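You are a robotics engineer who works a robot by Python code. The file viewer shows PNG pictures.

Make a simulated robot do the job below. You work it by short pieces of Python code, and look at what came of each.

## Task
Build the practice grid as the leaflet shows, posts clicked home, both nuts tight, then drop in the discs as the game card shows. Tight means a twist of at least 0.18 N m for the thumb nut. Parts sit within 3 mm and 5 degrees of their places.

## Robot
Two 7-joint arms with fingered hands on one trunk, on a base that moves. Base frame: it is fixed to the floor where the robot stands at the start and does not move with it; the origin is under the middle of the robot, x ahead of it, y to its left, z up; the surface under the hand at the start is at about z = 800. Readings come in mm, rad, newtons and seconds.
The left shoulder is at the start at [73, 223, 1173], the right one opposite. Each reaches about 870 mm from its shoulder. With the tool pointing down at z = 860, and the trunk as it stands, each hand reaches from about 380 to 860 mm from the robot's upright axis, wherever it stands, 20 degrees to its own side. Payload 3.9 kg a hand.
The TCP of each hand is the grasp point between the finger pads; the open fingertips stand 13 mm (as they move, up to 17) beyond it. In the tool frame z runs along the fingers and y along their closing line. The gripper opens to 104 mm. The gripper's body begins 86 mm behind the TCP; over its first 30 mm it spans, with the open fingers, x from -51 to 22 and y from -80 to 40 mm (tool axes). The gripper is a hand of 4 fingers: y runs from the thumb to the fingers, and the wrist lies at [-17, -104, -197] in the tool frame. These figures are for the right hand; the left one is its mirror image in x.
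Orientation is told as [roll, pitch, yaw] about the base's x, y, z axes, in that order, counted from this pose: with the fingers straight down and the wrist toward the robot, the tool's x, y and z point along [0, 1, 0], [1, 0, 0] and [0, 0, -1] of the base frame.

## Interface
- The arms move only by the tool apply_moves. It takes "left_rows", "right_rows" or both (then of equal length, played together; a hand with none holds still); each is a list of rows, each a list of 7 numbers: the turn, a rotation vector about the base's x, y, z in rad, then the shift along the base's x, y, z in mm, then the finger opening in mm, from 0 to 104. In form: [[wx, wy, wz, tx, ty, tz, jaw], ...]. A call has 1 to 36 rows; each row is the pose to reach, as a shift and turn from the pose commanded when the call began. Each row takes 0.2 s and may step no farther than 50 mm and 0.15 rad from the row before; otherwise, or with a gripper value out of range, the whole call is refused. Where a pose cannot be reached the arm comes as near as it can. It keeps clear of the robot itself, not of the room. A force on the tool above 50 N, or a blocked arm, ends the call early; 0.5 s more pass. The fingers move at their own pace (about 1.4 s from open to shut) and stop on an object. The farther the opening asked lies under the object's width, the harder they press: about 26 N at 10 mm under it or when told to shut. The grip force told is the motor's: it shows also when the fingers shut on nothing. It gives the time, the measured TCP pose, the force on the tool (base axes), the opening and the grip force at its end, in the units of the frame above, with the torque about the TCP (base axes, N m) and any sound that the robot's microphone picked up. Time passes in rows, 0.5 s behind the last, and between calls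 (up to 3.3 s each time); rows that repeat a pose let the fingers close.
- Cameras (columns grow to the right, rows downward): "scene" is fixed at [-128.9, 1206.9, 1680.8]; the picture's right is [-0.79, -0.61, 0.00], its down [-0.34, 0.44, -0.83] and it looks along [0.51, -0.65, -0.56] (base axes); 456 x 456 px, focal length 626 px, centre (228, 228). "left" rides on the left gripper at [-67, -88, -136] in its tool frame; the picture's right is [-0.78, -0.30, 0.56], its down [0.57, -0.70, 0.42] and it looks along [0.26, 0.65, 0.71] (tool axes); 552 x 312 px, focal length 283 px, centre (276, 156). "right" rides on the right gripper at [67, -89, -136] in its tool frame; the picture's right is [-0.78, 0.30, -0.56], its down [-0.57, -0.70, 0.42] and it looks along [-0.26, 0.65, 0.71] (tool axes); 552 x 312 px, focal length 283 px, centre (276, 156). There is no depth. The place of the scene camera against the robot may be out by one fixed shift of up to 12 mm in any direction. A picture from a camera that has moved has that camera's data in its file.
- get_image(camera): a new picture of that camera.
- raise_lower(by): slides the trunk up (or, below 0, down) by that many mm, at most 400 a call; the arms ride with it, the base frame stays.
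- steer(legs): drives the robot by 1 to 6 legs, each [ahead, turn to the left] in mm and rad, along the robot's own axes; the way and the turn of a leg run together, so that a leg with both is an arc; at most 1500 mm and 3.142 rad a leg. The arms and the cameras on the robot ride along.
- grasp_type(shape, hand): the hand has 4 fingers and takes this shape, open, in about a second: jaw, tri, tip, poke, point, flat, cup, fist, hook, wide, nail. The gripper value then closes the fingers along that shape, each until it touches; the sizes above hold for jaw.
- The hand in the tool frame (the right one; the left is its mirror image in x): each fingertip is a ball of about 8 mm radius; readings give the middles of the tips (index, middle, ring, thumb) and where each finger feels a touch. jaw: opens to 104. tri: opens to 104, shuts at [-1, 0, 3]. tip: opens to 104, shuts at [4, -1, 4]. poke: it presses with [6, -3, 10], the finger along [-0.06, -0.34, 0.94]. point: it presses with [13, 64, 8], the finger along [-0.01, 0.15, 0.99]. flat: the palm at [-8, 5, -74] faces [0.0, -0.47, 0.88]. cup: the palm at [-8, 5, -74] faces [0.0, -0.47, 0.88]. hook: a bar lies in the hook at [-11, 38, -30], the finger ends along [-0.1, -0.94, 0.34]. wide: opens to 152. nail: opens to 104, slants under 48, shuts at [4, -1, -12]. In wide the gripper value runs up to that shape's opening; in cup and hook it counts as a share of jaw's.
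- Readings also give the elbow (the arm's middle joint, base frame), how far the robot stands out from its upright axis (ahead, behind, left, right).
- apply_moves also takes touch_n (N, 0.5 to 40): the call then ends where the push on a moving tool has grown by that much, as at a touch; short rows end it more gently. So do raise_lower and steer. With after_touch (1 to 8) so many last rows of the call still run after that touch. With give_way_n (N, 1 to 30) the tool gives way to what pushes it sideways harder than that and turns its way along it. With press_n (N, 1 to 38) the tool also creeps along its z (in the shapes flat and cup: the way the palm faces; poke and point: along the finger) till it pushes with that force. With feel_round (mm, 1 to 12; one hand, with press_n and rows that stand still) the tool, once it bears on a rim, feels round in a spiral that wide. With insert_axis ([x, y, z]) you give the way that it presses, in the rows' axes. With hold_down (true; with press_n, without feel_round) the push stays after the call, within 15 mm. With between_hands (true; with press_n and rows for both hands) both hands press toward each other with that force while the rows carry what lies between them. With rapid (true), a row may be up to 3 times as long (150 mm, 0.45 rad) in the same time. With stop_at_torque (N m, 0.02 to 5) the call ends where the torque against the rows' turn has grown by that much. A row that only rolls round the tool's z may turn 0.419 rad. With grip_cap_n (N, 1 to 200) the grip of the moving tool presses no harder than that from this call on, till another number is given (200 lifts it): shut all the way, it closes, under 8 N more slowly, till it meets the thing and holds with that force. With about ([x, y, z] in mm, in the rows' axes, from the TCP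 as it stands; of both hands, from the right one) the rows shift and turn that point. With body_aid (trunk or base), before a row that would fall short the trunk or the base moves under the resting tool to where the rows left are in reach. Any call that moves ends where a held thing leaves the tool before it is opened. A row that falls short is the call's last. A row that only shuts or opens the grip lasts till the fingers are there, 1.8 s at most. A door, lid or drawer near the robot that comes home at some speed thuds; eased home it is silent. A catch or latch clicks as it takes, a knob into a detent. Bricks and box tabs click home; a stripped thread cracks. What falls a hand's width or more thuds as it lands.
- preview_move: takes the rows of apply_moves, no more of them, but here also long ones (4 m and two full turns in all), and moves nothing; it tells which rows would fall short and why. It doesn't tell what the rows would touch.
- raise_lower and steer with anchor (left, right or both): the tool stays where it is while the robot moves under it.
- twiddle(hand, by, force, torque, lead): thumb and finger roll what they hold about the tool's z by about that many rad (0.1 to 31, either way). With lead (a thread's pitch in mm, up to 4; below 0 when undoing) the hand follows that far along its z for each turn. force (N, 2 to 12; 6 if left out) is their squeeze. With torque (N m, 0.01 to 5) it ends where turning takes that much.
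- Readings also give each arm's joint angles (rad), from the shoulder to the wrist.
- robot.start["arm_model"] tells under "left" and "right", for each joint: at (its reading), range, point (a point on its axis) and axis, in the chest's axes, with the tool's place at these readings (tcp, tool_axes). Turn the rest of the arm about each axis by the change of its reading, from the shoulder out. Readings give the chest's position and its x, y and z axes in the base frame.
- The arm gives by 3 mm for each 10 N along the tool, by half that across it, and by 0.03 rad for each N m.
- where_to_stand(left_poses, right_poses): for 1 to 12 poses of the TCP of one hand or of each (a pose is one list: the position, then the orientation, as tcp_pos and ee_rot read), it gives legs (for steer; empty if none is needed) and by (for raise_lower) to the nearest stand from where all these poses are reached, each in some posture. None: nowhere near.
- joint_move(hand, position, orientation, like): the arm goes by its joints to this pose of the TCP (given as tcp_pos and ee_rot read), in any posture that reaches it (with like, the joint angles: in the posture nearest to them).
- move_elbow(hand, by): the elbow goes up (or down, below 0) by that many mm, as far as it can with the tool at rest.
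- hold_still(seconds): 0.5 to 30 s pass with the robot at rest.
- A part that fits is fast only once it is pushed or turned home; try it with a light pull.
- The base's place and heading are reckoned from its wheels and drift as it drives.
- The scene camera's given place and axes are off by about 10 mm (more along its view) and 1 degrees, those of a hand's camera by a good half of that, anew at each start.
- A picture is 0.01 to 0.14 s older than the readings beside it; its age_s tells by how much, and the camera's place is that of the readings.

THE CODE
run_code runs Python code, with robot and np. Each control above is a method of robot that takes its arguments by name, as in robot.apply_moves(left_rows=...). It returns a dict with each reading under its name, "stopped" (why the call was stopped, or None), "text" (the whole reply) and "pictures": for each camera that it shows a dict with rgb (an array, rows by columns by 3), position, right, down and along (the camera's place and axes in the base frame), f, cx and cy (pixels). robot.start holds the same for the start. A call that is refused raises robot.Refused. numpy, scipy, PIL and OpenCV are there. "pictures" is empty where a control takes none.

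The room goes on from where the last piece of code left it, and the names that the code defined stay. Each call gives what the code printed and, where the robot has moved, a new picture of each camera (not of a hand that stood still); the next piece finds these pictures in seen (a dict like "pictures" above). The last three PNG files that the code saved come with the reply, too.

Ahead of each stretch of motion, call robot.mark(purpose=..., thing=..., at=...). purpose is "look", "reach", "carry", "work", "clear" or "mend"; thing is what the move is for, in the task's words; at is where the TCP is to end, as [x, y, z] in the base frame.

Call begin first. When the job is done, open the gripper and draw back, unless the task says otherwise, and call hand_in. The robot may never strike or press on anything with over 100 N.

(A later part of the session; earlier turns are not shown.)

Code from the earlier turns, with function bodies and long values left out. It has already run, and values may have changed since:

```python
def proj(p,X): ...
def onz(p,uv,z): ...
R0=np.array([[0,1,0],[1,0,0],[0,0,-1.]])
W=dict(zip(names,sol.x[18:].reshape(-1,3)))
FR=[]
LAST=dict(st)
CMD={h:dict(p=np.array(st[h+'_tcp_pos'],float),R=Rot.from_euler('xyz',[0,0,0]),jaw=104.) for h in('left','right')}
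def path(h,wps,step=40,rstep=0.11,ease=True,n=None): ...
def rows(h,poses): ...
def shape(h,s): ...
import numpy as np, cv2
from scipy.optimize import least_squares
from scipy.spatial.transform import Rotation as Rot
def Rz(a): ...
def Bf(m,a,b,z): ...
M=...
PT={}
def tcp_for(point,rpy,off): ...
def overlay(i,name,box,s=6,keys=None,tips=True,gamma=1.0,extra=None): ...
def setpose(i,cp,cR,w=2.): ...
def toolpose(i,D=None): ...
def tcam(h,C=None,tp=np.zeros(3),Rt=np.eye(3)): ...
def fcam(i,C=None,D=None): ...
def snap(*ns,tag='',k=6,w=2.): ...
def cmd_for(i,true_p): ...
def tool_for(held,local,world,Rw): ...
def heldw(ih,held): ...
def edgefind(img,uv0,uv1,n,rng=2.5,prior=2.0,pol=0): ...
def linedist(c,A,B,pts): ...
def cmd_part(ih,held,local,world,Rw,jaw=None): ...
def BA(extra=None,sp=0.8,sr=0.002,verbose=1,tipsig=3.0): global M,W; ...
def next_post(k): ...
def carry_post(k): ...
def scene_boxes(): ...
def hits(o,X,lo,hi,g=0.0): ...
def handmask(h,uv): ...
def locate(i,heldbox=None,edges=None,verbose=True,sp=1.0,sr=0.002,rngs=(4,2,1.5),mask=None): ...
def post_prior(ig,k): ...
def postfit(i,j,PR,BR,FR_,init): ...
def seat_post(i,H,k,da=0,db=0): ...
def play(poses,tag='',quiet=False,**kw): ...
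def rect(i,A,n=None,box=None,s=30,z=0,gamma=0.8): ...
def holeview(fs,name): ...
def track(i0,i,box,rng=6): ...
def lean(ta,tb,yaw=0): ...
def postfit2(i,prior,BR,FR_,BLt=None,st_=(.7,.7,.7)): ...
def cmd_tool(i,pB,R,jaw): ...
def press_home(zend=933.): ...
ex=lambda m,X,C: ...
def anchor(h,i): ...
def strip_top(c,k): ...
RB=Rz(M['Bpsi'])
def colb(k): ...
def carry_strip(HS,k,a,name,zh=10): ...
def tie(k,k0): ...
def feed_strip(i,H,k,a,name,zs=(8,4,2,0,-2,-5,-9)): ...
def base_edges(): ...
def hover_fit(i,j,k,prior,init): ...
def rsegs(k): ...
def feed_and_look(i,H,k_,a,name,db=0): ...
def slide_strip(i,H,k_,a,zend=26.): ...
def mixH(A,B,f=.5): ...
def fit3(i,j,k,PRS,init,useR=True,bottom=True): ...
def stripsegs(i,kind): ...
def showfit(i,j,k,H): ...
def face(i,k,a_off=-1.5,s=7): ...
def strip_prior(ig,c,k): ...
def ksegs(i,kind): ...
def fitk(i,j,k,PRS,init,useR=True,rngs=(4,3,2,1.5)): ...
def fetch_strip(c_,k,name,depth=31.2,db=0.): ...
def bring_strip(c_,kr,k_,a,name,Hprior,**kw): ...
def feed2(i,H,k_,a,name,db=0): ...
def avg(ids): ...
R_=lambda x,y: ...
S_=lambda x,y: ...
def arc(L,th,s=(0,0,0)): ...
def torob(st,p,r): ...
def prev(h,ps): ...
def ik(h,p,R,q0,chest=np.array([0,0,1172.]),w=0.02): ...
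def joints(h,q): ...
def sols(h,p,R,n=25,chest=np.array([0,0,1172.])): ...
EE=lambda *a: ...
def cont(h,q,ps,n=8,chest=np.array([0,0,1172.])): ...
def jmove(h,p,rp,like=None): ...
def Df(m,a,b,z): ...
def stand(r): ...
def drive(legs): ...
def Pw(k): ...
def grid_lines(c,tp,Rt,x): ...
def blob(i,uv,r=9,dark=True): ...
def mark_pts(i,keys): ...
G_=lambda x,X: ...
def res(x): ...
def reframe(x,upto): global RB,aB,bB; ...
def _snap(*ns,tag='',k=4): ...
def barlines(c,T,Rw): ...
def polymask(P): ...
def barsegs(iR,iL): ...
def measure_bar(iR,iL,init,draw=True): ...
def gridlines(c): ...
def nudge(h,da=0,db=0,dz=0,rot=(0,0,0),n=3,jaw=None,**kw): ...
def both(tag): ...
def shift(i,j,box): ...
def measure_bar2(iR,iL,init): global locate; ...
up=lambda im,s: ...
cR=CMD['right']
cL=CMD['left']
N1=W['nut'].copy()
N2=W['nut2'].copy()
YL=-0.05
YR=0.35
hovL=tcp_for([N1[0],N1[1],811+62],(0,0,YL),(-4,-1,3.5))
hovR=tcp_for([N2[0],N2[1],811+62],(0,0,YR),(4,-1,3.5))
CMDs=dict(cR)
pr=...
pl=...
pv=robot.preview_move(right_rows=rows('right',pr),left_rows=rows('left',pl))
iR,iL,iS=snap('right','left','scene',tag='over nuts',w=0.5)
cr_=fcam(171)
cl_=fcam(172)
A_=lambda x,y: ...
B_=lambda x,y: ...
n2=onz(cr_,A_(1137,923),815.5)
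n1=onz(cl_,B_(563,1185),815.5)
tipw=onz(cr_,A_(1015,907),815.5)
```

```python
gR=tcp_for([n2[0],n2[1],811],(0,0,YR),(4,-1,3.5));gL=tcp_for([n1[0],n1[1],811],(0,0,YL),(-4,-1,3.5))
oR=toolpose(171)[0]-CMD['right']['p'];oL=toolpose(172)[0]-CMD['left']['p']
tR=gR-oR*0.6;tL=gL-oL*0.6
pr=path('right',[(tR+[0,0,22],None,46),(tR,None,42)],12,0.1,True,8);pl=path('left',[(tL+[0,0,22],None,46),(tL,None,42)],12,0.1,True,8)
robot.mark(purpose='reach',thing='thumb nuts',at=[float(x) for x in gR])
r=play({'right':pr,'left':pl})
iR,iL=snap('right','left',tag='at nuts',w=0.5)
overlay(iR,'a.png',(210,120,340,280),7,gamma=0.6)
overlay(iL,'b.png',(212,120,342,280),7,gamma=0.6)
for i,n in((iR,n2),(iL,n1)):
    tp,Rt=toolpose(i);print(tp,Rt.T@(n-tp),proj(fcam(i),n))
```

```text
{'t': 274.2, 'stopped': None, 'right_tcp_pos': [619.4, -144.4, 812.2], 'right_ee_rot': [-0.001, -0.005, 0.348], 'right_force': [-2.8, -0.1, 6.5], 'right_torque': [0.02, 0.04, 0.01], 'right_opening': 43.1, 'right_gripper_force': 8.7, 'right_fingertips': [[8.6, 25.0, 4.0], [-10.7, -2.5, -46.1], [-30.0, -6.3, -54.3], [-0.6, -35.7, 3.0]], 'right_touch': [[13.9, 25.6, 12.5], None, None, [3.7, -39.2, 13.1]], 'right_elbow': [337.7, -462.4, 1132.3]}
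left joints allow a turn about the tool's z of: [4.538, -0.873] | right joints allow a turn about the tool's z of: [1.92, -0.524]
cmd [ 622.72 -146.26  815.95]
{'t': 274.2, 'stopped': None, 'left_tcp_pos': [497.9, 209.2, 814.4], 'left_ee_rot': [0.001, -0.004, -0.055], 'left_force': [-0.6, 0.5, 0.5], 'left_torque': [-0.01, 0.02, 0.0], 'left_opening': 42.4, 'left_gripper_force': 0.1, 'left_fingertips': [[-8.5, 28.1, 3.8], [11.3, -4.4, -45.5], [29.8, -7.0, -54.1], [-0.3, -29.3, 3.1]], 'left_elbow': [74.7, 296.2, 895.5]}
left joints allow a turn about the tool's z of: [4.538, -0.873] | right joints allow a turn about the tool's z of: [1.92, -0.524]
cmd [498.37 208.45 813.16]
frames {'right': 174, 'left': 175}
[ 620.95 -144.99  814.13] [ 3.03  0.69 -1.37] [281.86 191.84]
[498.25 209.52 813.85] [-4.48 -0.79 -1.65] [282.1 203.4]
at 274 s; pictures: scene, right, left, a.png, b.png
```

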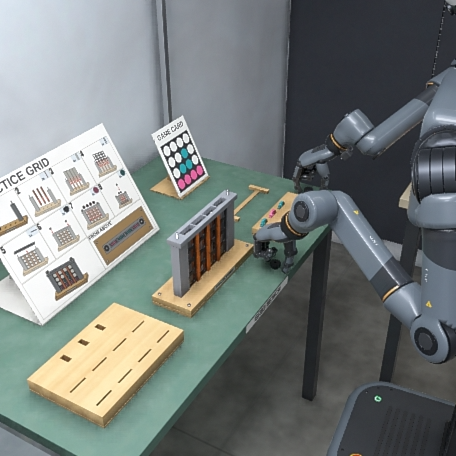

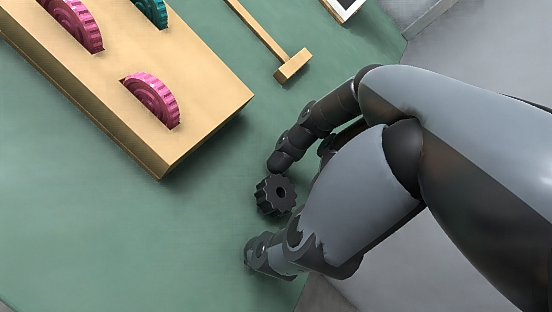

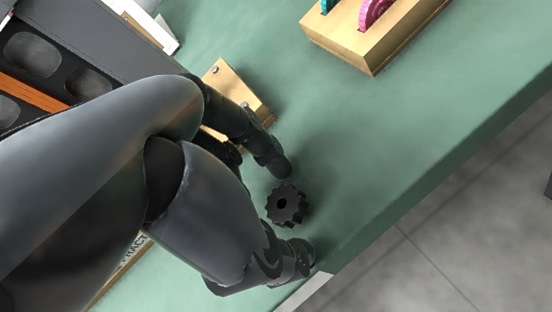

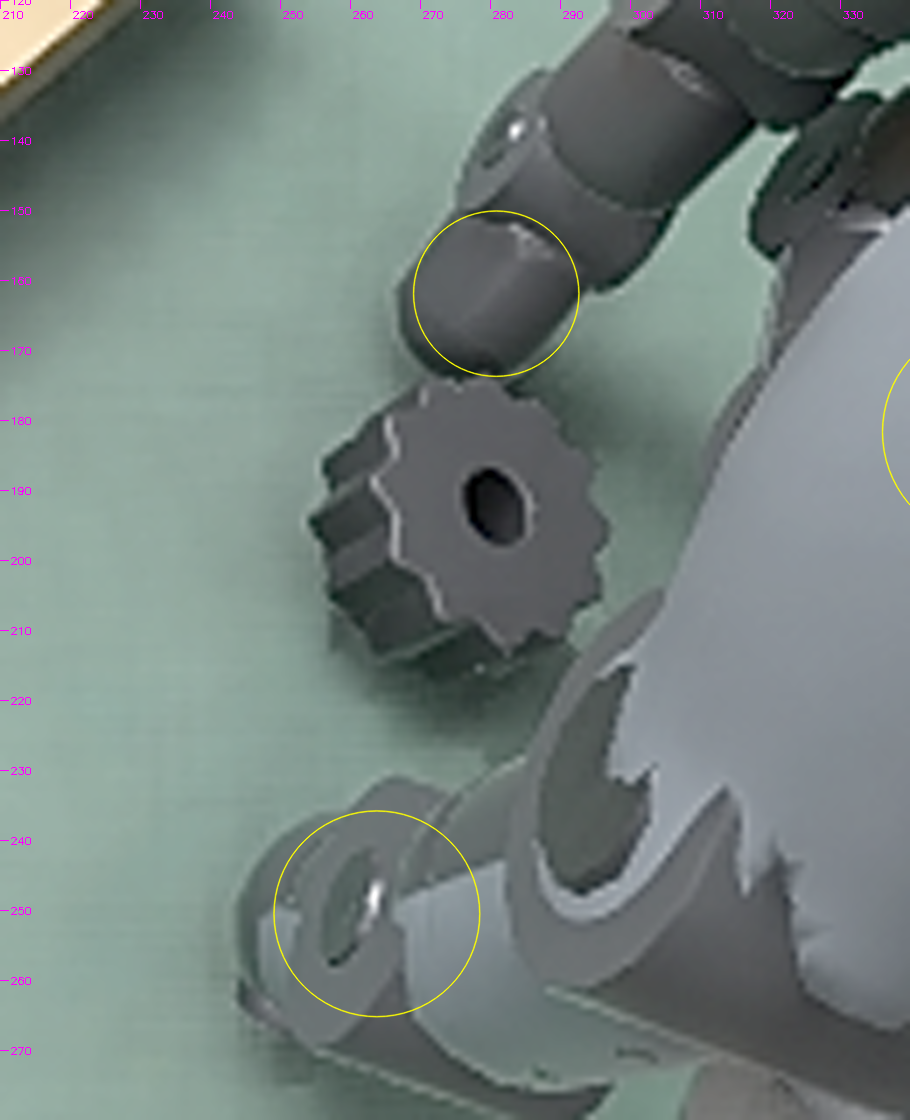

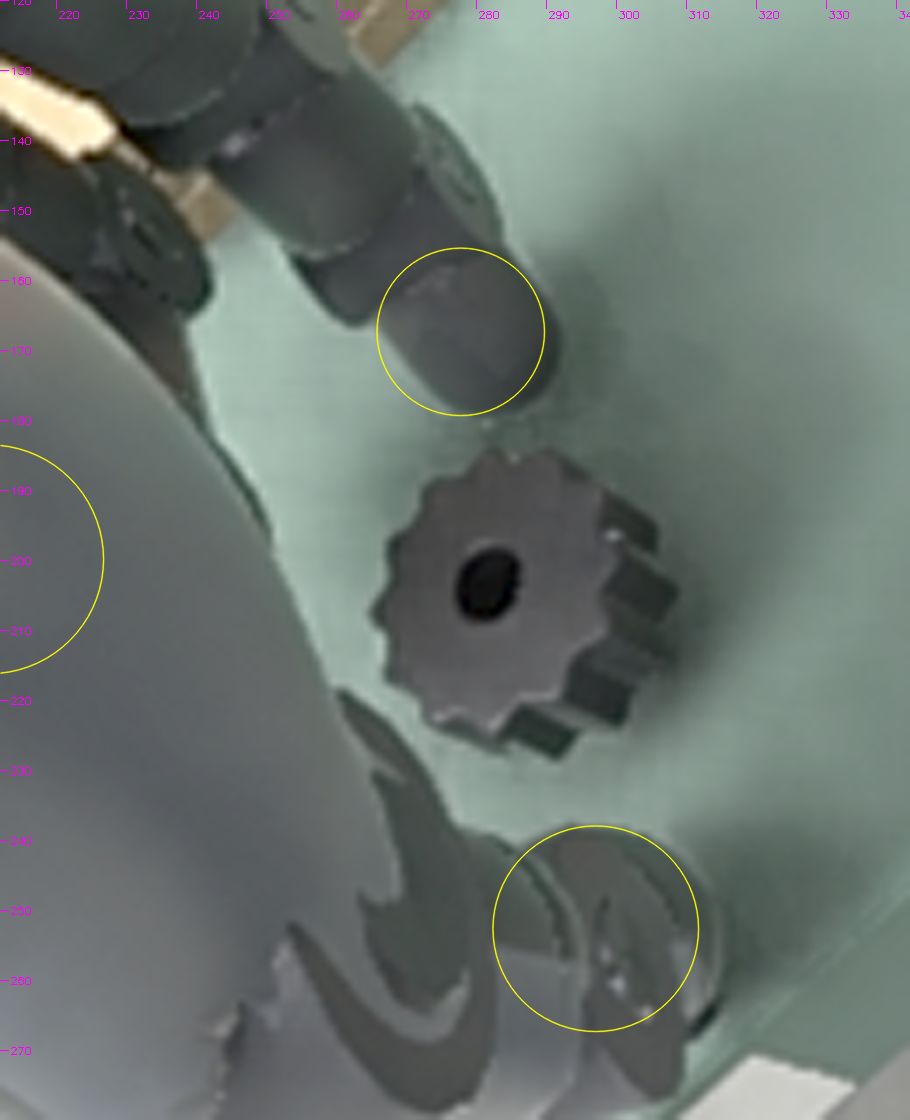

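```python
cR=CMD['right'];cL=CMD['left']
pr=[(cR['p']+[0,0,2],cR['R'],42),(cR['p']+[0,0,3.6],cR['R'],42),(cR['p']+[0,0,3.6],cR['R'],12),(cR['p']+[0,0,3.6],cR['R'],12)]
pl=[(cL['p']+[0,0,.5],cL['R'],42),(cL['p']+[0,0,1],cL['R'],42),(cL['p']+[0,0,1],cL['R'],12),(cL['p']+[0,0,1],cL['R'],12)]
r=play({'right':pr,'left':pl},grip_cap_n=9)
robot.mark(purpose='carry',thing='thumb nuts',at=[float(x) for x in CMD['right']['p']+[0,0,35]])
r=play({h:path(h,[(CMD[h]['p']+[0,0,35],None,12)],12,0.1,True,4) for h in('right','left')})
iR,iL=snap('right','left',tag='nuts lifted',w=0.5)
overlay(iR,'a.png',(210,120,340,280),7,gamma=0.6)
overlay(iL,'b.png',(212,120,342,280),7,gamma=0.6)
```

```text
{'t': 274.9, 'stopped': 'stopped in row 2 (right hand): the held thing left the tool; the commanded pose is now the measured one', 'right_tcp_pos': [619.9, -144.2, 812.5], 'right_ee_rot': [0.0, -0.003, 0.35], 'right_force': [0.1, -0.1, 2.9], 'right_torque': [-0.01, 0.14, 0.03], 'right_opening': 41.5, 'right_gripper_force': 0.1, 'right_fingertips': [[8.5, 28.0, 4.1], [-10.7, -2.5, -46.1], [-30.0, -6.3, -54.3], [-0.1, -30.6, 2.4]], 'right_touch': [None, None, None, [4.8, -34.1, 13.9]], 'right_elbow': [337.4, -458.6, 1135.2]}
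left joints allow a turn about the tool's z of: [4.538, -0.873] | right joints allow a turn about the tool's z of: [1.92, -0.524] | stopped in row 2 (right hand): the held thing left the tool; the commanded pose is now the measured one
cmd [ 619.9 -144.2  812.5]
{'t': 274.9, 'stopped': 'stopped in row 2 (right hand): the held thing left the tool; the commanded pose is now the measured one', 'left_tcp_pos': [499.6, 208.8, 813.8], 'left_ee_rot': [0.001, -0.004, -0.055], 'left_force': [-0.1, 0.0, -0.3], 'left_torque': [0.02, 0.0, 0.02], 'left_opening': 41.3, 'left_gripper_force': 0.0, 'left_fingertips': [[-8.5, 28.1, 3.8], [11.3, -4.4, -45.5], [29.8, -7.0, -54.1], [-0.3, -29.3, 3.1]], 'left_elbow': [74.7, 296.2, 895.5]}
left joints allow a turn about the tool's z of: [4.538, -0.873] | right joints allow a turn about the tool's z of: [1.92, -0.524] | stopped in row 2 (right hand): the held thing left the tool; the commanded pose is now the measured one
cmd [498.37 208.45 813.8 ]
{'t': 276.2, 'stopped': None, 'right_tcp_pos': [620.7, -146.1, 846.9], 'right_ee_rot': [0.0, -0.003, 0.35], 'right_force': [-0.1, -0.9, 0.0], 'right_torque': [0.03, 0.03, 0.01], 'right_opening': 16.7, 'right_gripper_force': 3.5, 'right_fingertips': [[8.3, 13.5, 4.5], [-10.7, -2.5, -46.1], [-30.0, -6.3, -54.3], [0.9, -15.7, 3.1]], 'right_elbow': [338.5, -463.7, 1170.4]}
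left joints allow a turn about the tool's z of: [4.538, -1.047] | right joints allow a turn about the tool's z of: [1.745, -0.524]
cmd [ 619.9 -144.2  847.5]
{'t': 276.2, 'stopped': None, 'left_tcp_pos': [500.1, 208.4, 848.3], 'left_ee_rot': [0.001, -0.002, -0.055], 'left_force': [0.2, 0.4, -0.7], 'left_torque': [0.02, -0.02, 0.02], 'left_opening': 18.2, 'left_gripper_force': 2.7, 'left_fingertips': [[-8.4, 15.2, 2.6], [11.4, -2.4, -45.6], [29.8, -7.0, -54.1], [-0.5, -18.4, 3.5]], 'left_elbow': [91.4, 294.1, 890.5]}
left joints allow a turn about the tool's z of: [4.538, -1.047] | right joints allow a turn about the tool's z of: [1.745, -0.524]
cmd [498.37 208.45 848.8 ]
frames {'right': 176, 'left': 177}
at 276 s; pictures: scene, right, left, a.png, b.png
```

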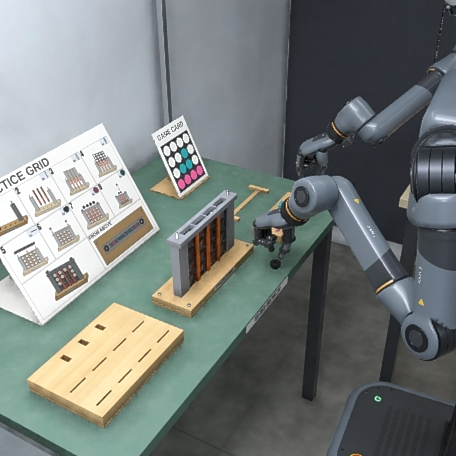

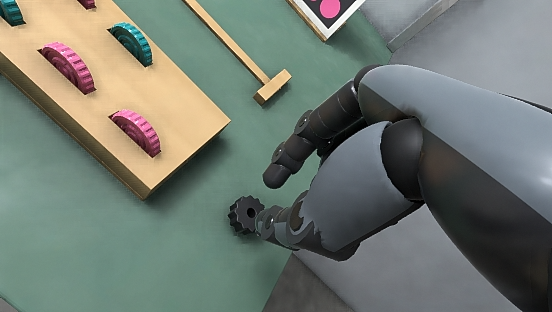

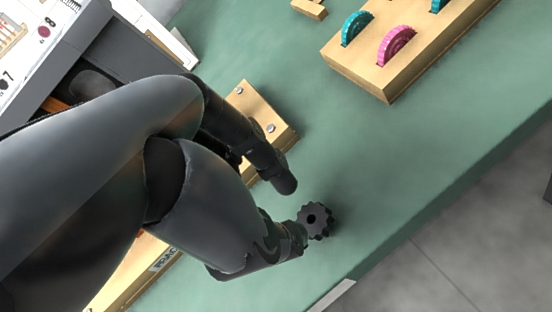

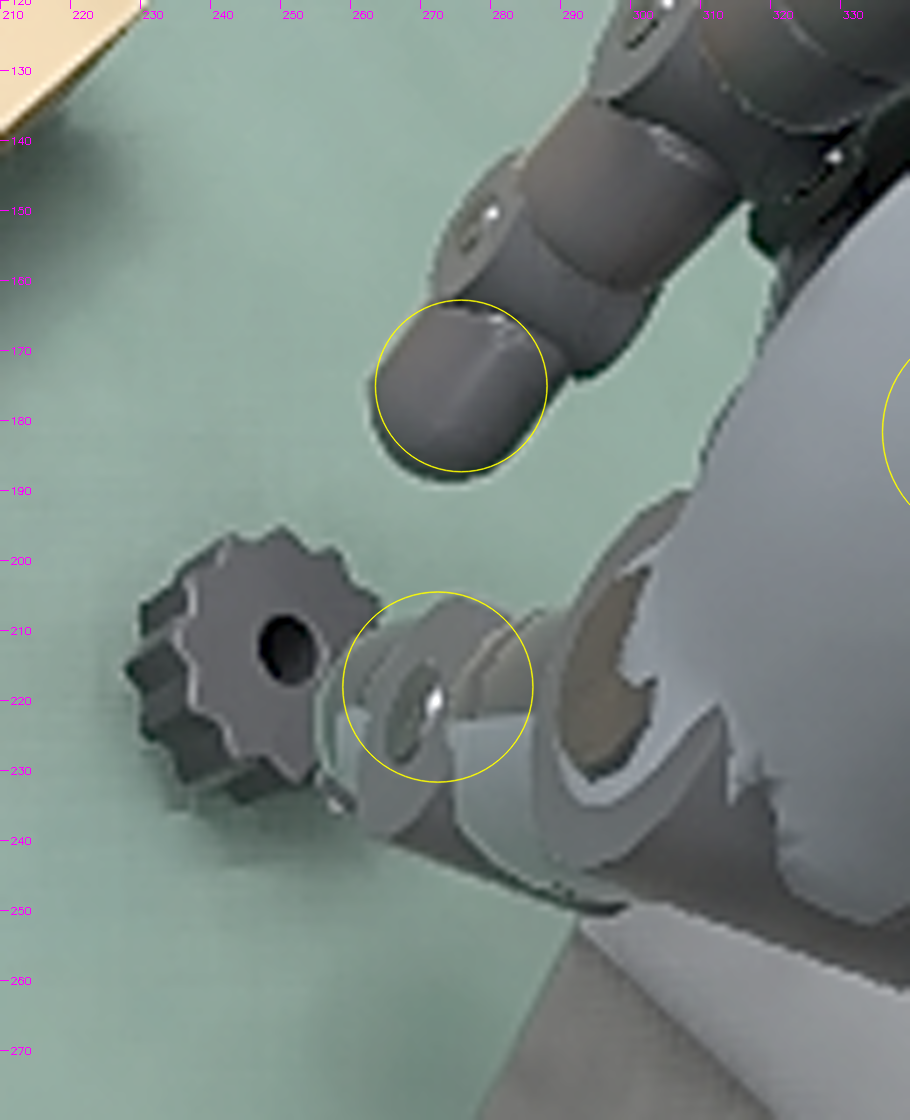

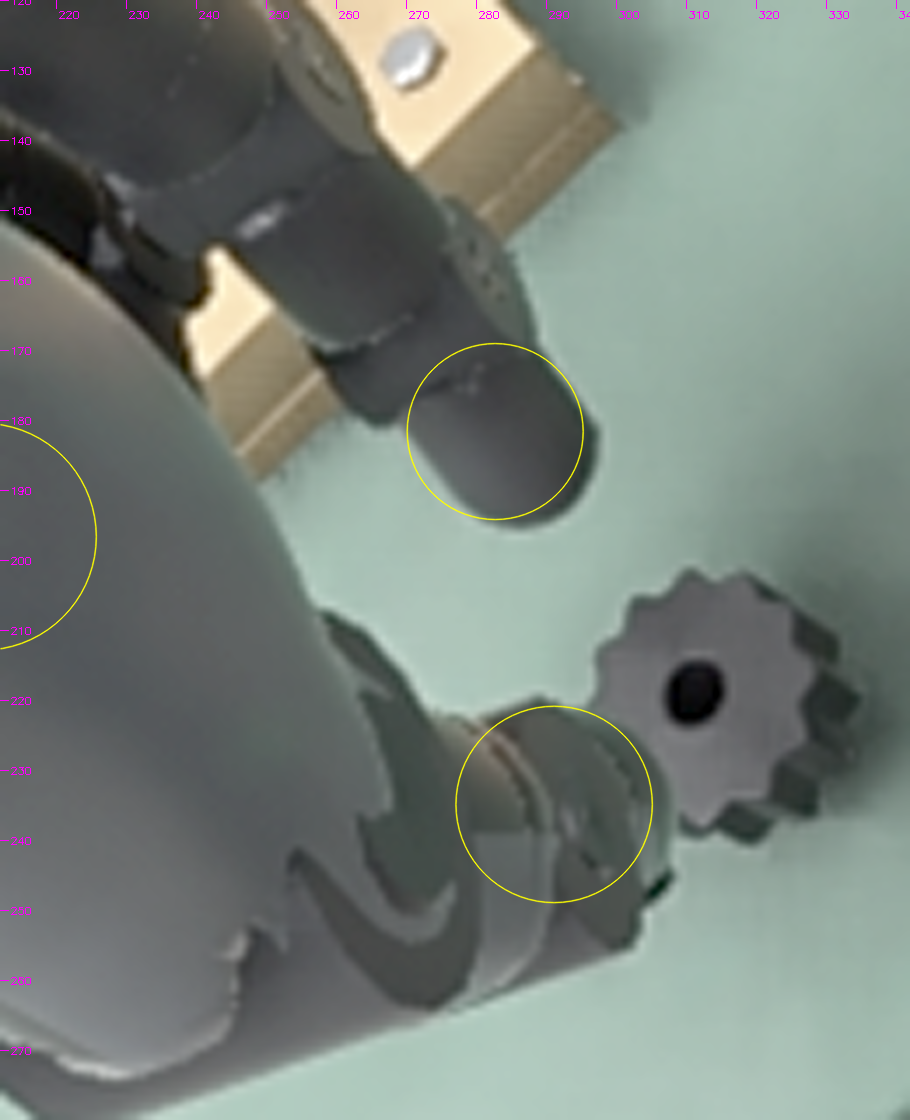

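```python
CMD['left']['p']=np.array([499.6,208.8,848.8]);setpose(177,CMD['left']['p'],CMD['left']['R'],0.5)
n2=onz(fcam(176),(210+287/7,120+649/7),815.5);n1=onz(fcam(177),(212+694/7,120+692/7),815.5);print(n2,n1)
gR=tcp_for([n2[0],n2[1],811.3],(0,0,YR),(4.2,-1,3.5));gL=tcp_for([n1[0],n1[1],811.0],(0,0,YL),(-4.4,-1,3.5))
tR=cmd_for(176,gR)+[0,0,1.2];tL=cmd_for(177,gL)+[0,0,0];print(gR,tR,gL,tL)
pr=[(tR+[0,0,z],CMD['right']['R'],42) for z in(29,24,18,11,5,1.5,0)];pl=[(tL+[0,0,z],CMD['left']['R'],42) for z in(29,24,18,11,5,1.5,0)]
robot.mark(purpose='mend',thing='thumb nuts',at=[float(x) for x in gR])
r=play({'right':pr,'left':pl})
iR,iL=snap('right','left',tag='at nuts 2',w=0.5)
for i,n in((iR,n2),(iL,n1)):
    tp,Rt=toolpose(i);c=fcam(i);u=blob(i,proj(c,n),8)[0];print(tp,Rt.T@(n-tp),proj(c,n),u,Rt.T@(onz(c,u,815.5)-tp))
```

```text
[ 615.36 -143.27  815.5 ] [497.99 204.48 815.5 ]
[ 617.74 -146.87  814.8 ] [ 616.72 -145.32  817.01] [499.21 208.83 814.5 ] [499.31 208.15 814.34]
{'t': 278.0, 'stopped': None, 'right_tcp_pos': [618.9, -146.5, 816.4], 'right_ee_rot': [0.001, -0.003, 0.347], 'right_force': [0.5, 0.3, 0.0], 'right_torque': [-0.02, -0.02, -0.02], 'right_opening': 39.6, 'right_gripper_force': 0.0, 'right_fingertips': [[8.5, 28.8, 4.1], [-10.7, -2.5, -46.1], [-30.0, -6.3, -54.3], [0.5, -30.3, 2.4]], 'right_elbow': [337.5, -463.4, 1136.4]}
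left joints allow a turn about the tool's z of: [4.538, -0.873] | right joints allow a turn about the tool's z of: [1.92, -0.524]
cmd [ 616.72 -145.32  817.01]
{'t': 278.0, 'stopped': None, 'left_tcp_pos': [499.4, 209.4, 813.4], 'left_ee_rot': [0.002, -0.002, -0.055], 'left_force': [-0.2, 0.3, -0.5], 'left_torque': [-0.01, 0.02, 0.01], 'left_opening': 42.1, 'left_gripper_force': 0.1, 'left_fingertips': [[-9.3, 27.6, 4.6], [11.4, -2.4, -45.6], [29.8, -7.0, -54.1], [-0.5, -29.9, 3.7]], 'left_elbow': [75.8, 293.8, 892.5]}
left joints allow a turn about the tool's z of: [4.538, -0.873] | right joints allow a turn about the tool's z of: [1.92, -0.524]
cmd [499.31 208.15 814.34]
frames {'right': 178, 'left': 179}
[ 618.48 -146.12  816.2 ] [ 3.74 -1.96  0.7 ] [277.81 195.75] [278.57 195.42] [ 3.32 -1.44  0.7 ]
[498.88 208.99 813.96] [-4.55 -0.65 -1.55] [282.22 203.2 ] [280.93 204.72] [-3.42 -1.04 -1.55]
at 278 s; pictures: scene, right, left
```

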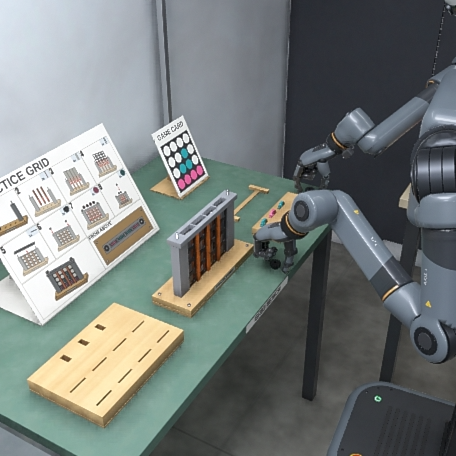

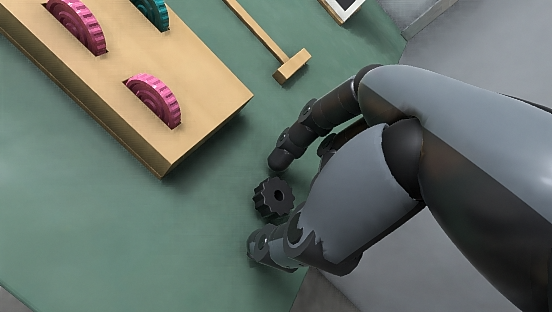

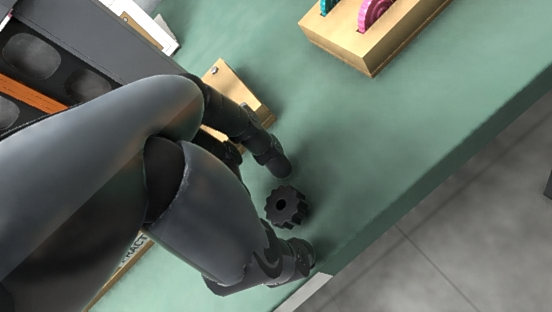

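```python
cR=CMD['right'];cL=CMD['left']
pr=[(cR['p']+[0,0,-1.3],cR['R'],36),(cR['p']+[0,0,-1.3],cR['R'],12),(cR['p']+[0,0,-1.3],cR['R'],12)]
pl=[(cL['p'],cL['R'],36),(cL['p'],cL['R'],12),(cL['p'],cL['R'],12)]
r=play({'right':pr,'left':pl},grip_cap_n=9)
if not r['stopped'] and min(r['right_opening'],r['left_opening'])>18:
    robot.mark(purpose='carry',thing='thumb nuts',at=[float(x) for x in CMD['right']['p']+[0,0,35]])
    r=play({h:path(h,[(CMD[h]['p']+[0,0,35],None,12)],12,0.1,True,4) for h in('right','left')})
iR,iL=snap('right','left',tag='nuts lifted',w=0.5)
overlay(iR,'a.png',(220,140,330,260),9,gamma=0.6)
overlay(iL,'b.png',(222,140,332,260),9,gamma=0.6)
```

```text
{'t': 279.7, 'stopped': None, 'right_tcp_pos': [618.5, -146.0, 814.5], 'right_ee_rot': [0.0, 0.0, 0.348], 'right_force': [0.4, 0.4, -0.1], 'right_mean force': [0.08, -0.24, -0.07], 'right_torque': [0.02, -0.01, 0.01], 'right_opening': 23.2, 'right_gripper_force': 8.9, 'right_fingertips': [[7.4, 17.5, 3.3], [-10.5, -2.6, -53.0], [-30.5, -6.8, -61.2], [-1.4, -18.3, 1.9]], 'right_touch': [[6.9, 11.5, 4.2], None, None, [1.4, -13.5, 1.5]], 'right_elbow': [334.3, -464.1, 1137.9]}
left joints allow a turn about the tool's z of: [4.538, -0.873] | right joints allow a turn about the tool's z of: [1.92, -0.524]
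cmd [ 616.72 -145.32  815.71]
{'t': 279.7, 'stopped': None, 'left_tcp_pos': [499.4, 209.4, 813.5], 'left_ee_rot': [0.001, -0.002, -0.055], 'left_force': [0.4, -0.6, -0.2], 'left_mean force': [-0.12, 0.33, -0.03], 'left_torque': [-0.01, 0.0, -0.01], 'left_opening': 23.2, 'left_gripper_force': 9.1, 'left_fingertips': [[-7.8, 17.0, 4.2], [10.0, -3.1, -52.6], [29.4, -6.9, -59.8], [0.5, -18.3, 2.4]], 'left_touch': [[-6.4, 11.8, 4.0], None, None, [0.2, -12.0, 2.0]], 'left_elbow': [75.8, 293.8, 892.5]}
left joints allow a turn about the tool's z of: [4.538, -0.873] | right joints allow a turn about the tool's z of: [1.92, -0.524]
cmd [499.31 208.15 814.34]
{'t': 281.0, 'stopped': None, 'right_tcp_pos': [618.8, -145.6, 850.9], 'right_ee_rot': [0.0, 0.0, 0.348], 'right_force': [-0.6, 0.1, 0.0], 'right_torque': [0.0, -0.01, -0.03], 'right_opening': 24.3, 'right_gripper_force': 9.1, 'right_fingertips': [[7.4, 17.5, 3.3], [-10.9, -1.9, -57.5], [-30.6, -5.0, -65.1], [0.4, -17.7, 2.5]], 'right_touch': [[7.1, 12.3, 3.5], None, None, [0.9, -12.4, 1.4]], 'right_elbow': [335.4, -464.5, 1173.2]}
left joints allow a turn about the tool's z of: [4.538, -0.873] | right joints allow a turn about the tool's z of: [1.745, -0.524]
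cmd [ 616.72 -145.32  850.71]
{'t': 281.0, 'stopped': None, 'left_tcp_pos': [498.8, 205.7, 848.4], 'left_ee_rot': [0.002, -0.002, -0.055], 'left_force': [0.1, 0.1, 0.3], 'left_torque': [-0.02, -0.02, -0.03], 'left_opening': 24.0, 'left_gripper_force': 8.9, 'left_fingertips': [[-8.3, 17.4, 4.1], [11.6, -1.6, -57.3], [30.2, -2.9, -63.7], [0.0, -17.8, 2.0]], 'left_touch': [[-8.8, 12.2, 3.7], None, None, [-0.8, -12.4, 2.1]], 'left_elbow': [92.4, 293.8, 887.5]}
left joints allow a turn about the tool's z of: [4.538, -0.873] | right joints allow a turn about the tool's z of: [1.745, -0.524]
cmd [499.31 208.15 849.34]
frames {'right': 180, 'left': 181}
at 281 s; pictures: scene, right, left, a.png, b.png
```

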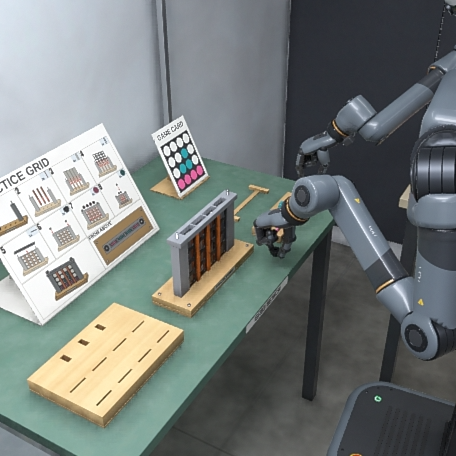

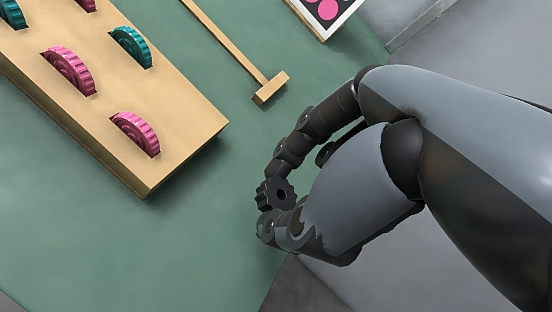

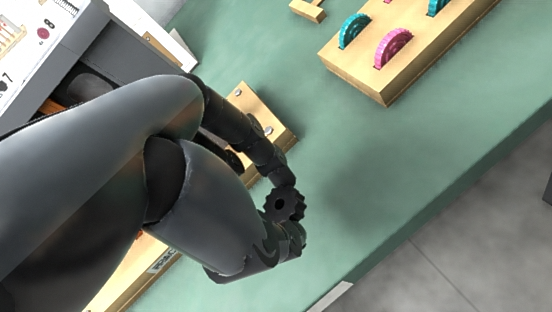

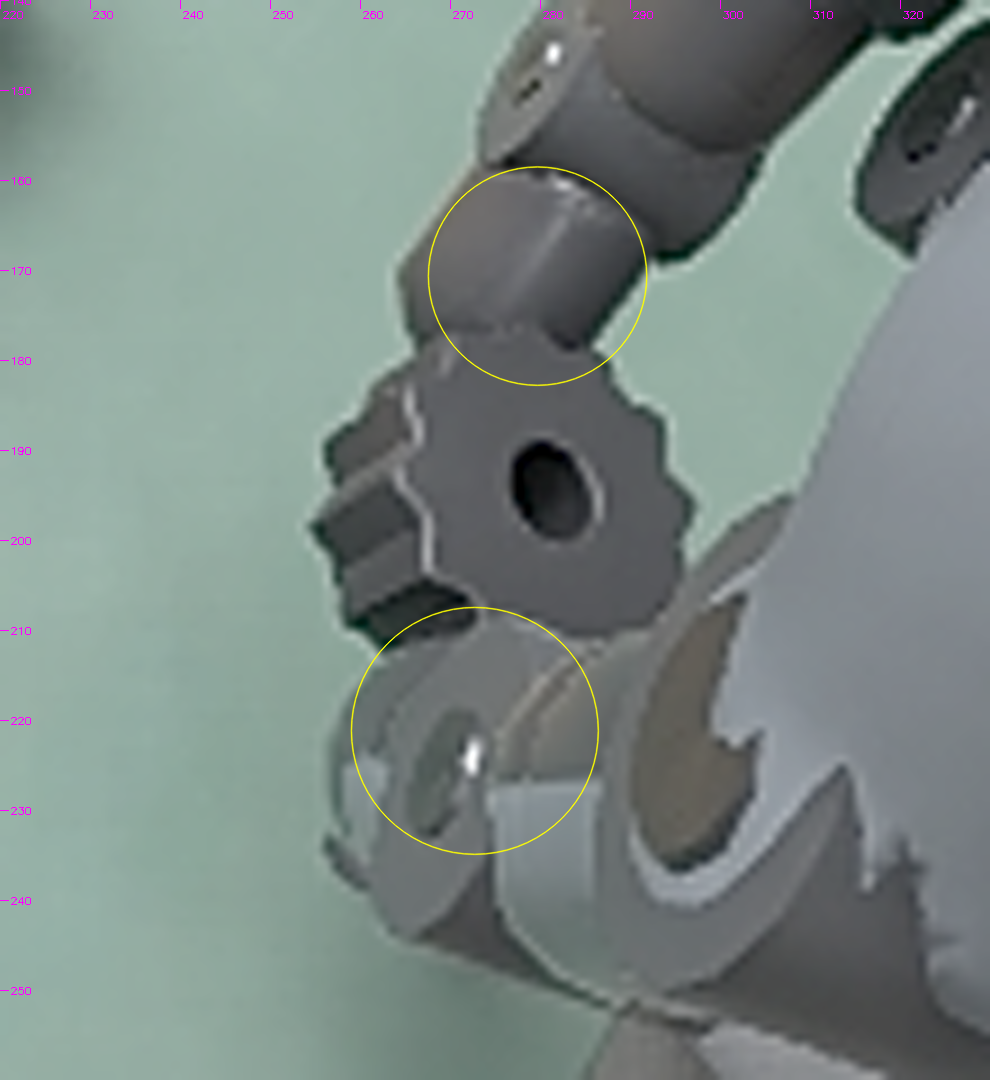

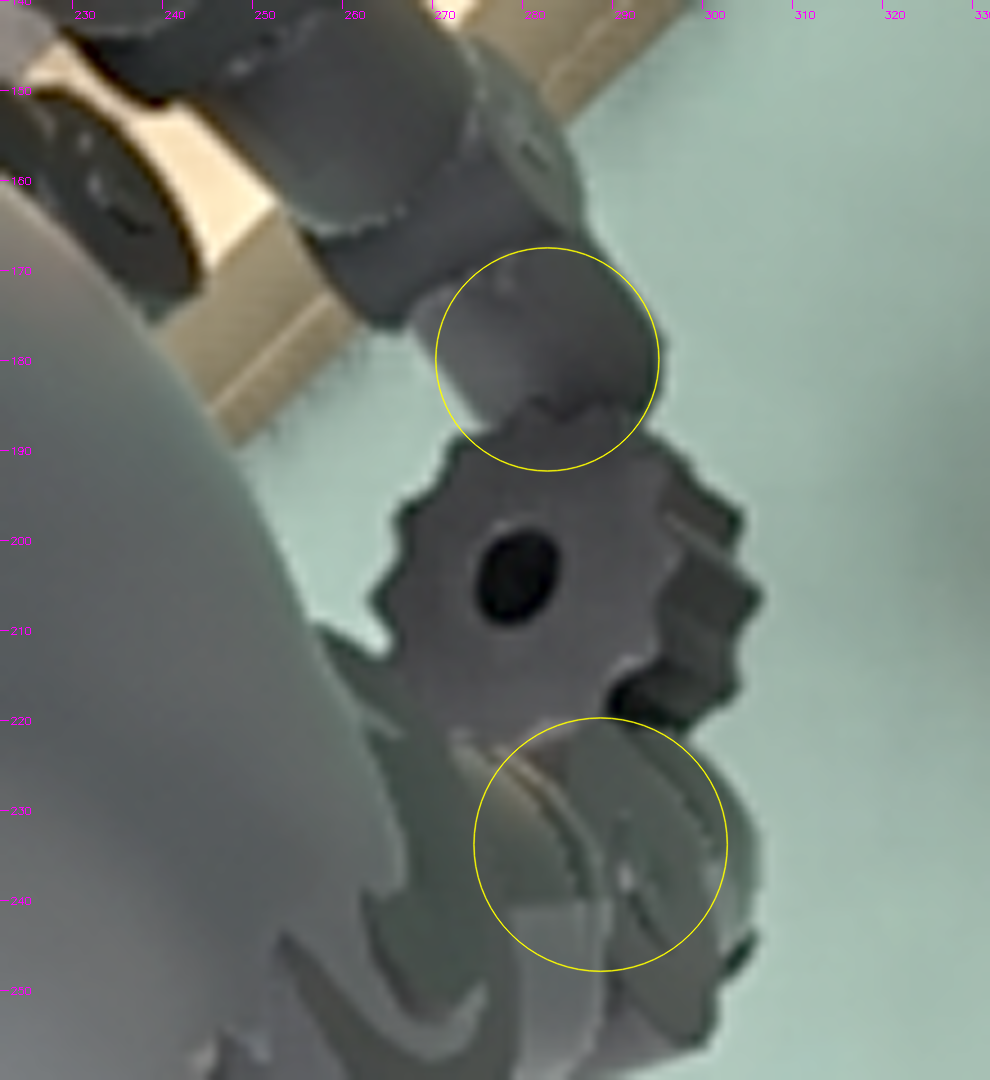

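```python
def fitnut(h,hole,tops,bots,z0,extra=()):
    ct=tcam(h);c0=onz(ct,hole,z0)
    ang=lambda uv,z:(lambda v:np.arctan2(v[1],v[0]))(R0.T@(onz(ct,uv,z)-c0))
    A=[ang(u,z0) for u in tops]+[ang(u,z0+10) for u in bots];ph=np.angle(np.mean(np.exp(12j*np.array(A))))/12
    K=np.round((np.array(A)-ph)/(np.pi/6))*np.pi/6;Z=[0]*len(tops)+[-10]*len(bots)
    def un(x): return x[:3],R0@Rot.from_rotvec([x[3],x[4],0]).as_matrix()
    def res(x):
        t,R=un(x);r=[(proj(ct,t)-hole)/.25,[(x[2]-z0)/0.8,x[3]/.08,x[4]/.08,(x[6]-13)/.3]]
        for k,z,u in zip(K,Z,list(tops)+list(bots)): r.append((proj(ct,t+R@[x[6]*np.cos(k+x[5]),x[6]*np.sin(k+x[5]),z])-u)/.4)
        return np.concatenate(r)
    s=least_squares(res,np.r_[c0,0,0,ph,13],x_scale='jac');print(h,s.x[:3],'tilt',np.degrees(s.x[3:5]),'r',s.x[6],'res',s.fun.round(1),'sd',np.sqrt(np.diag(np.linalg.inv(s.jac.T@s.jac))))
    return un(s.x)
A_=lambda x,y:np.array((220+x/9,140+y/9));B_=lambda x,y:np.array((222+x/9,140+y/9))
HNR=fitnut('right',A_(553,491),[A_(*p) for p in[(697,505),(662,413),(396,470),(407,385),(428,575)]],[A_(*p) for p in[(308,527),(322,447),(345,620)]],-0.9)
HNL=fitnut('left',B_(517,577),[B_(*p) for p in[(368,599),(392,515),(453,440),(683,552),(658,652)]],[B_(*p) for p in[(764,597),(746,520),(742,688)]],-1.8)
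A_=lambda x,y:np.array((210+x/7,120+y/7));B_=lambda x,y:np.array((212+x/7,120+y/7))
print('reference, nuts standing on the table')
_=fitnut('right',A_(495,507),[A_(*p) for p in[(610,527),(597,460),(374,481),(387,420),(397,558),(603,590),(510,654)]],[A_(*p) for p in[(306,521),(322,463),(328,595),(381,657)]],-2.5)
_=fitnut('left',B_(488,584),[B_(*p) for p in[(371,611),(390,540),(431,482),(620,551),(605,625),(385,680),(490,728)]],[B_(*p) for p in[(679,592),(658,528),(668,662),(625,724),(560,761)]],-1.7)
```

```text
right [ 2.65 -1.01 -1.16] tilt [0.68 2.31] r 13.013662338381996 res [-0.3 -0.3 -0.3  0.1  0.5  0.  -0.  -0.1 -0.1  1.1 -0.5  1.3 -1.2 -0.1  0.7 -0.8  1.2  0.2  0.1 -1.9  0.3  0.6] sd [0.37 0.56 0.76 0.02 0.02 0.01 0.15]
left [-2.92 -0.44 -1.86] tilt [-0.39  1.69] r 12.727290106288303 res [ 1.   0.3 -0.1 -0.1  0.4 -0.9 -0.3  1.2  0.7 -0.7  0.3 -0.3  0.4 -0.6 -0.1 -0.4 -0.3  0.4 -1.  -2.3 -1.1  2.1] sd [0.35 0.5  0.76 0.02 0.02 0.01 0.15]
reference, nuts standing on the table
right [ 4.05 -0.95 -2.59] tilt [0.53 0.75] r 12.808142023713689 res [ 1.1 -0.2 -0.1  0.1  0.2 -0.6  0.6  0.4 -2.8 -0.3 -0.5  0.8 -0.6 -1.3 -0.9  0.5  0.6  1.4 -0.  -1.2  1.4  0.9  0.6 -1.7  0.7  0.7 -0.7 -0.2] sd [0.36 0.56 0.75 0.01 0.01 0.01 0.12]
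left [-4.6  -0.81 -1.81] tilt [-0.34  1.83] r 12.631036558260957 res [ 1.6 -0.7 -0.1 -0.1  0.4 -1.2  0.2  0.9 -0.5  0.9  0.2  0.2 -0.2 -0.5 -0.3  0.9  0.1 -0.3  0.5  0.2  0.3 -1.3  0.3 -1.3 -0.7  0.6 -1.5  1.2 -1.  -0.3] sd [0.33 0.49 0.75 0.01 0.01 0.01 0.11]
at 281 s; pictures: none, as the robot has not moved
```

```python
HNR=(HNR[0],R0@Rot.from_rotvec([0,0.02,0]).as_matrix());HNL=(HNL[0],R0.copy())
SL=PT['studL'](M);SR=PT['studR'](M);print(SL,SR)
tR,RrR=tool_for(HNR,(0,0,-14),SR+[0,0,9],Rz(YR));tL,RrL=tool_for(HNL,(0,0,-14),SL+[0,0,9],Rz(YL));print(tR,RrR.as_euler('xyz'),tL)
pr=path('right',[((622,-110,915),None,12),((630,60,1000),None,12),(tR+[2,-25,16],RrR,12),(tR,RrR,12)],36,0.1,True,15)
pl=path('left',[((508,250,915),None,12),((525,380,1008),None,12),(tL+[-14,-8,14],RrL,12),(tL,RrL,12)],36,0.1,True,13)
pl+=[pl[-1]]*2
pv=robot.preview_move(right_rows=rows('right',pr),left_rows=rows('left',pl));print(pv['text'])
if 'every row is in reach' in pv['text']:
    robot.mark(purpose='carry',thing='thumb nuts',at=[float(x) for x in tR])
    r=play({'right':pr,'left':pl})
    iR,iL,iS=snap('right','left','scene',tag='nuts over studs',w=0.5)
```

```text
[590.82 432.11 978.77] [619.21 228.3  978.77]
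[ 621.09  226.17 1000.63] [ 0.   -0.02  0.35] [591.41 435.01 999.91]
every row is in reach
left fingertips at the last pose, as now bent (base frame): [[608.0, 426.0, 996.0], [589.0, 446.0, 1057.0], [588.0, 465.0, 1064.0], [573.0, 436.0, 998.0]]
right fingertips at the last pose, as now bent (base frame): [[636.0, 239.0, 997.0], [623.0, 214.0, 1058.0], [627.0, 195.0, 1065.0], [605.0, 219.0, 998.0]]
{'t': 284.6, 'stopped': None, 'right_tcp_pos': [624.7, 226.0, 1002.7], 'right_ee_rot': [0.0, -0.023, 0.355], 'right_force': [-0.1, 0.4, -0.5], 'right_torque': [0.01, 0.0, -0.01], 'right_opening': 23.6, 'right_gripper_force': 9.4, 'right_fingertips': [[7.4, 17.5, 3.3], [-10.9, -1.9, -57.5], [-30.6, -5.0, -65.1], [0.4, -17.7, 2.5]], 'right_touch': [[7.2, 13.2, 3.9], None, None, [1.8, -12.0, 2.9]], 'right_elbow': [515.7, -139.0, 1039.1]}
left joints allow a turn about the tool's z of: [3.316, -1.047] | right joints allow a turn about the tool's z of: [0.349, -3.142]
cmd [ 621.09  226.17 1000.63]
{'t': 284.6, 'stopped': None, 'left_tcp_pos': [590.5, 436.5, 1000.4], 'left_ee_rot': [0.001, -0.004, -0.055], 'left_force': [0.2, -0.1, -0.9], 'left_torque': [0.02, -0.03, 0.03], 'left_opening': 22.6, 'left_gripper_force': 9.7, 'left_fingertips': [[-8.2, 16.8, 4.0], [11.6, -1.6, -57.3], [30.1, -4.0, -64.7], [-1.5, -17.1, 3.5]], 'left_touch': [[-8.4, 12.1, 3.3], None, None, [-1.7, -12.1, 3.1]], 'left_elbow': [231.6, 426.5, 957.6]}
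left joints allow a turn about the tool's z of: [3.316, -1.047] | right joints allow a turn about the tool's z of: [0.349, -3.142]
cmd [591.41 435.01 999.91]
frames {'right': 182, 'left': 183, 'scene': 184}
at 285 s; pictures: scene, right, left
```

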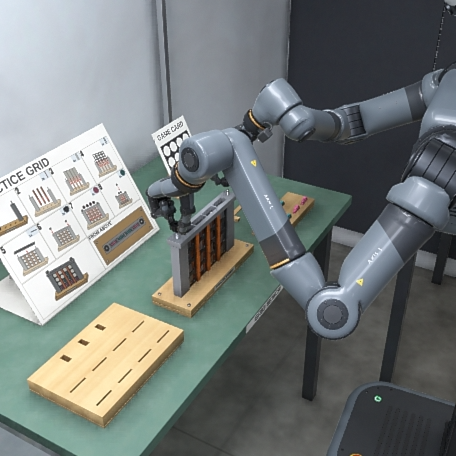

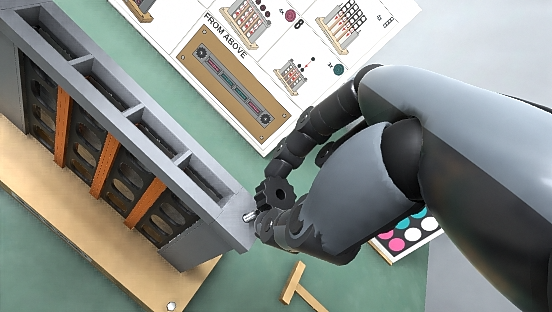

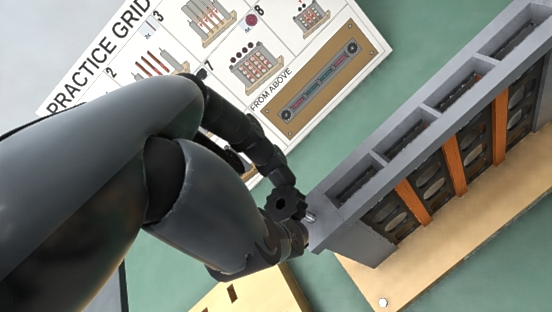

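```python
BAR=dict(a=0.,b=0.,z=143.0,w=16.8,L=116.75,t=12.)
_be2=base_edges;_sb2=scene_boxes
def scene_boxes():
    B=BAR;return _sb2()+[((B['a']-B['w'],B['b']-B['L'],B['z']-B['t']),(B['a']+B['w'],B['b']+B['L'],B['z']))]
def bar_edges():
    B=BAR;a,b,z,w,L,t=[B[k] for k in 'abzwLt'];own=len(scene_boxes())-1
    S=[((a+w,b-L,z),(a+w,b+L,z),own),((a-w,b-L,z),(a-w,b+L,z),own),((a-w,b-L,z),(a+w,b-L,z),own),((a-w,b+L,z),(a+w,b+L,z),own),((a-w,b-80,z-t),(a-w,b+80,z-t),own)]
    return S
def tipmask(h):
    P=[(255,185),(262,160),(300,100),(350,70),(380,60),(552,100),(552,312),(500,312),(425,210),(363,255),(350,275),(305,263),(285,260),(260,250),(250,232),(252,205)]
    if h=='left': P=[(558-x,y+8) for x,y in P]
    return polymask(P)
MK={h:tipmask(h) for h in('left','right')}
for i in(182,183): locate(i,mask=MK[FR[i]['n']],sp=2,sr=0.004)
def edgeres(i,edges):
    c=fcam(i);img=FR[i]['p']['rgb'].astype(float);out=[]
    for A,B,o in edges:
        A,B=Bf(M,*A),Bf(M,*B);X=A+np.linspace(.03,.97,60)[:,None]*(B-A);uv=proj(c,X);ok=(uv[:,0]>5)&(uv[:,0]<547)&(uv[:,1]>5)&(uv[:,1]<307)&~MK[FR[i]['n']](uv)
        d=proj(c,B)-proj(c,A);d/=np.linalg.norm(d);e=[p for p_ in uv[ok] for p,g in edgefind(img,p_-1.5*d,p_+1.5*d,1,3,2.5) if g>6]
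        out.append((len(e),round(float(np.median(linedist(c,A,B,np.array(e)))),2) if e else None))
    return out
for i in(182,183): print(edgeres(i,bar_edges()))
def circ3(c,T,Rw,r,z=0,col=(0,255,255)):
    th=np.linspace(0,2*np.pi,25);uv=proj(c,T+(Rw@np.stack([r*np.cos(th),r*np.sin(th),z+0*th])).T);return [(uv[k],uv[k+1],col) for k in range(24)]
def nutview(i,HN,S,name):
    c=fcam(i);T,Rw=heldw(i,HN);print(FR[i]['n'],'nut foot - stud tip (a,b,z)',RB.T@(T+Rw@[0,0,-14]-S),'tilt',np.degrees(np.arccos(Rw[2,2])))
    ex_=[(proj(c,Bf(M,*A)),proj(c,Bf(M,*B))) for A,B,o in _be2()+bar_edges()]+circ3(c,T,Rw,3.4)+circ3(c,T,Rw,13)+circ3(c,S,np.eye(3),3,0,(255,255,0))+circ3(c,S,np.eye(3),3,-13.5,(255,255,0))
    overlay(i,name,(130,140,310,312) if FR[i]['n']=='right' else (242,140,422,312),7,tips=False,gamma=0.7,extra=ex_)
nutview(182,HNR,SR,'a.png');nutview(183,HNL,SL,'b.png')
```

```text
locate 182 [-1.5  1.3  1.5  1.2  1.  -0.2] true-cmd [4.3 0.9 1.5] [(18, 0.0), (13, 0.4), (14, -0.1), (8, -0.1), (14, 0.5), (17, -0.7), (8, 0.2), (17, 0.0), (17, 0.5), (19, -0.1), (18, -0.4), (12, 0.3), (23, 0.0)]
locate 183 [-0.5  0.7  1.9  0.7  0.6 -0.5] true-cmd [-0.   2.4  0.1] [(19, 0.1), (13, 0.1), (16, -0.0), (14, 0.6), (8, -0.2), (12, 0.4), (5, -0.2), (19, -0.0), (22, 0.0), (17, -0.5), (18, 0.1), (15, -0.7), (15, 0.3)]
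[(49, -0.36), (52, -0.97), (9, -0.21), (0, None), (60, -0.72)]
[(48, -0.02), (48, -0.87), (0, None), (3, -0.6), (57, -0.71)]
right nut foot - stud tip (a,b,z) [ 4.39  0.26 10.45] tilt 0.08832731805275187
left nut foot - stud tip (a,b,z) [0.36 2.41 9.05] tilt 0.17350966667257514
at 285 s; pictures: a.png, b.png
```

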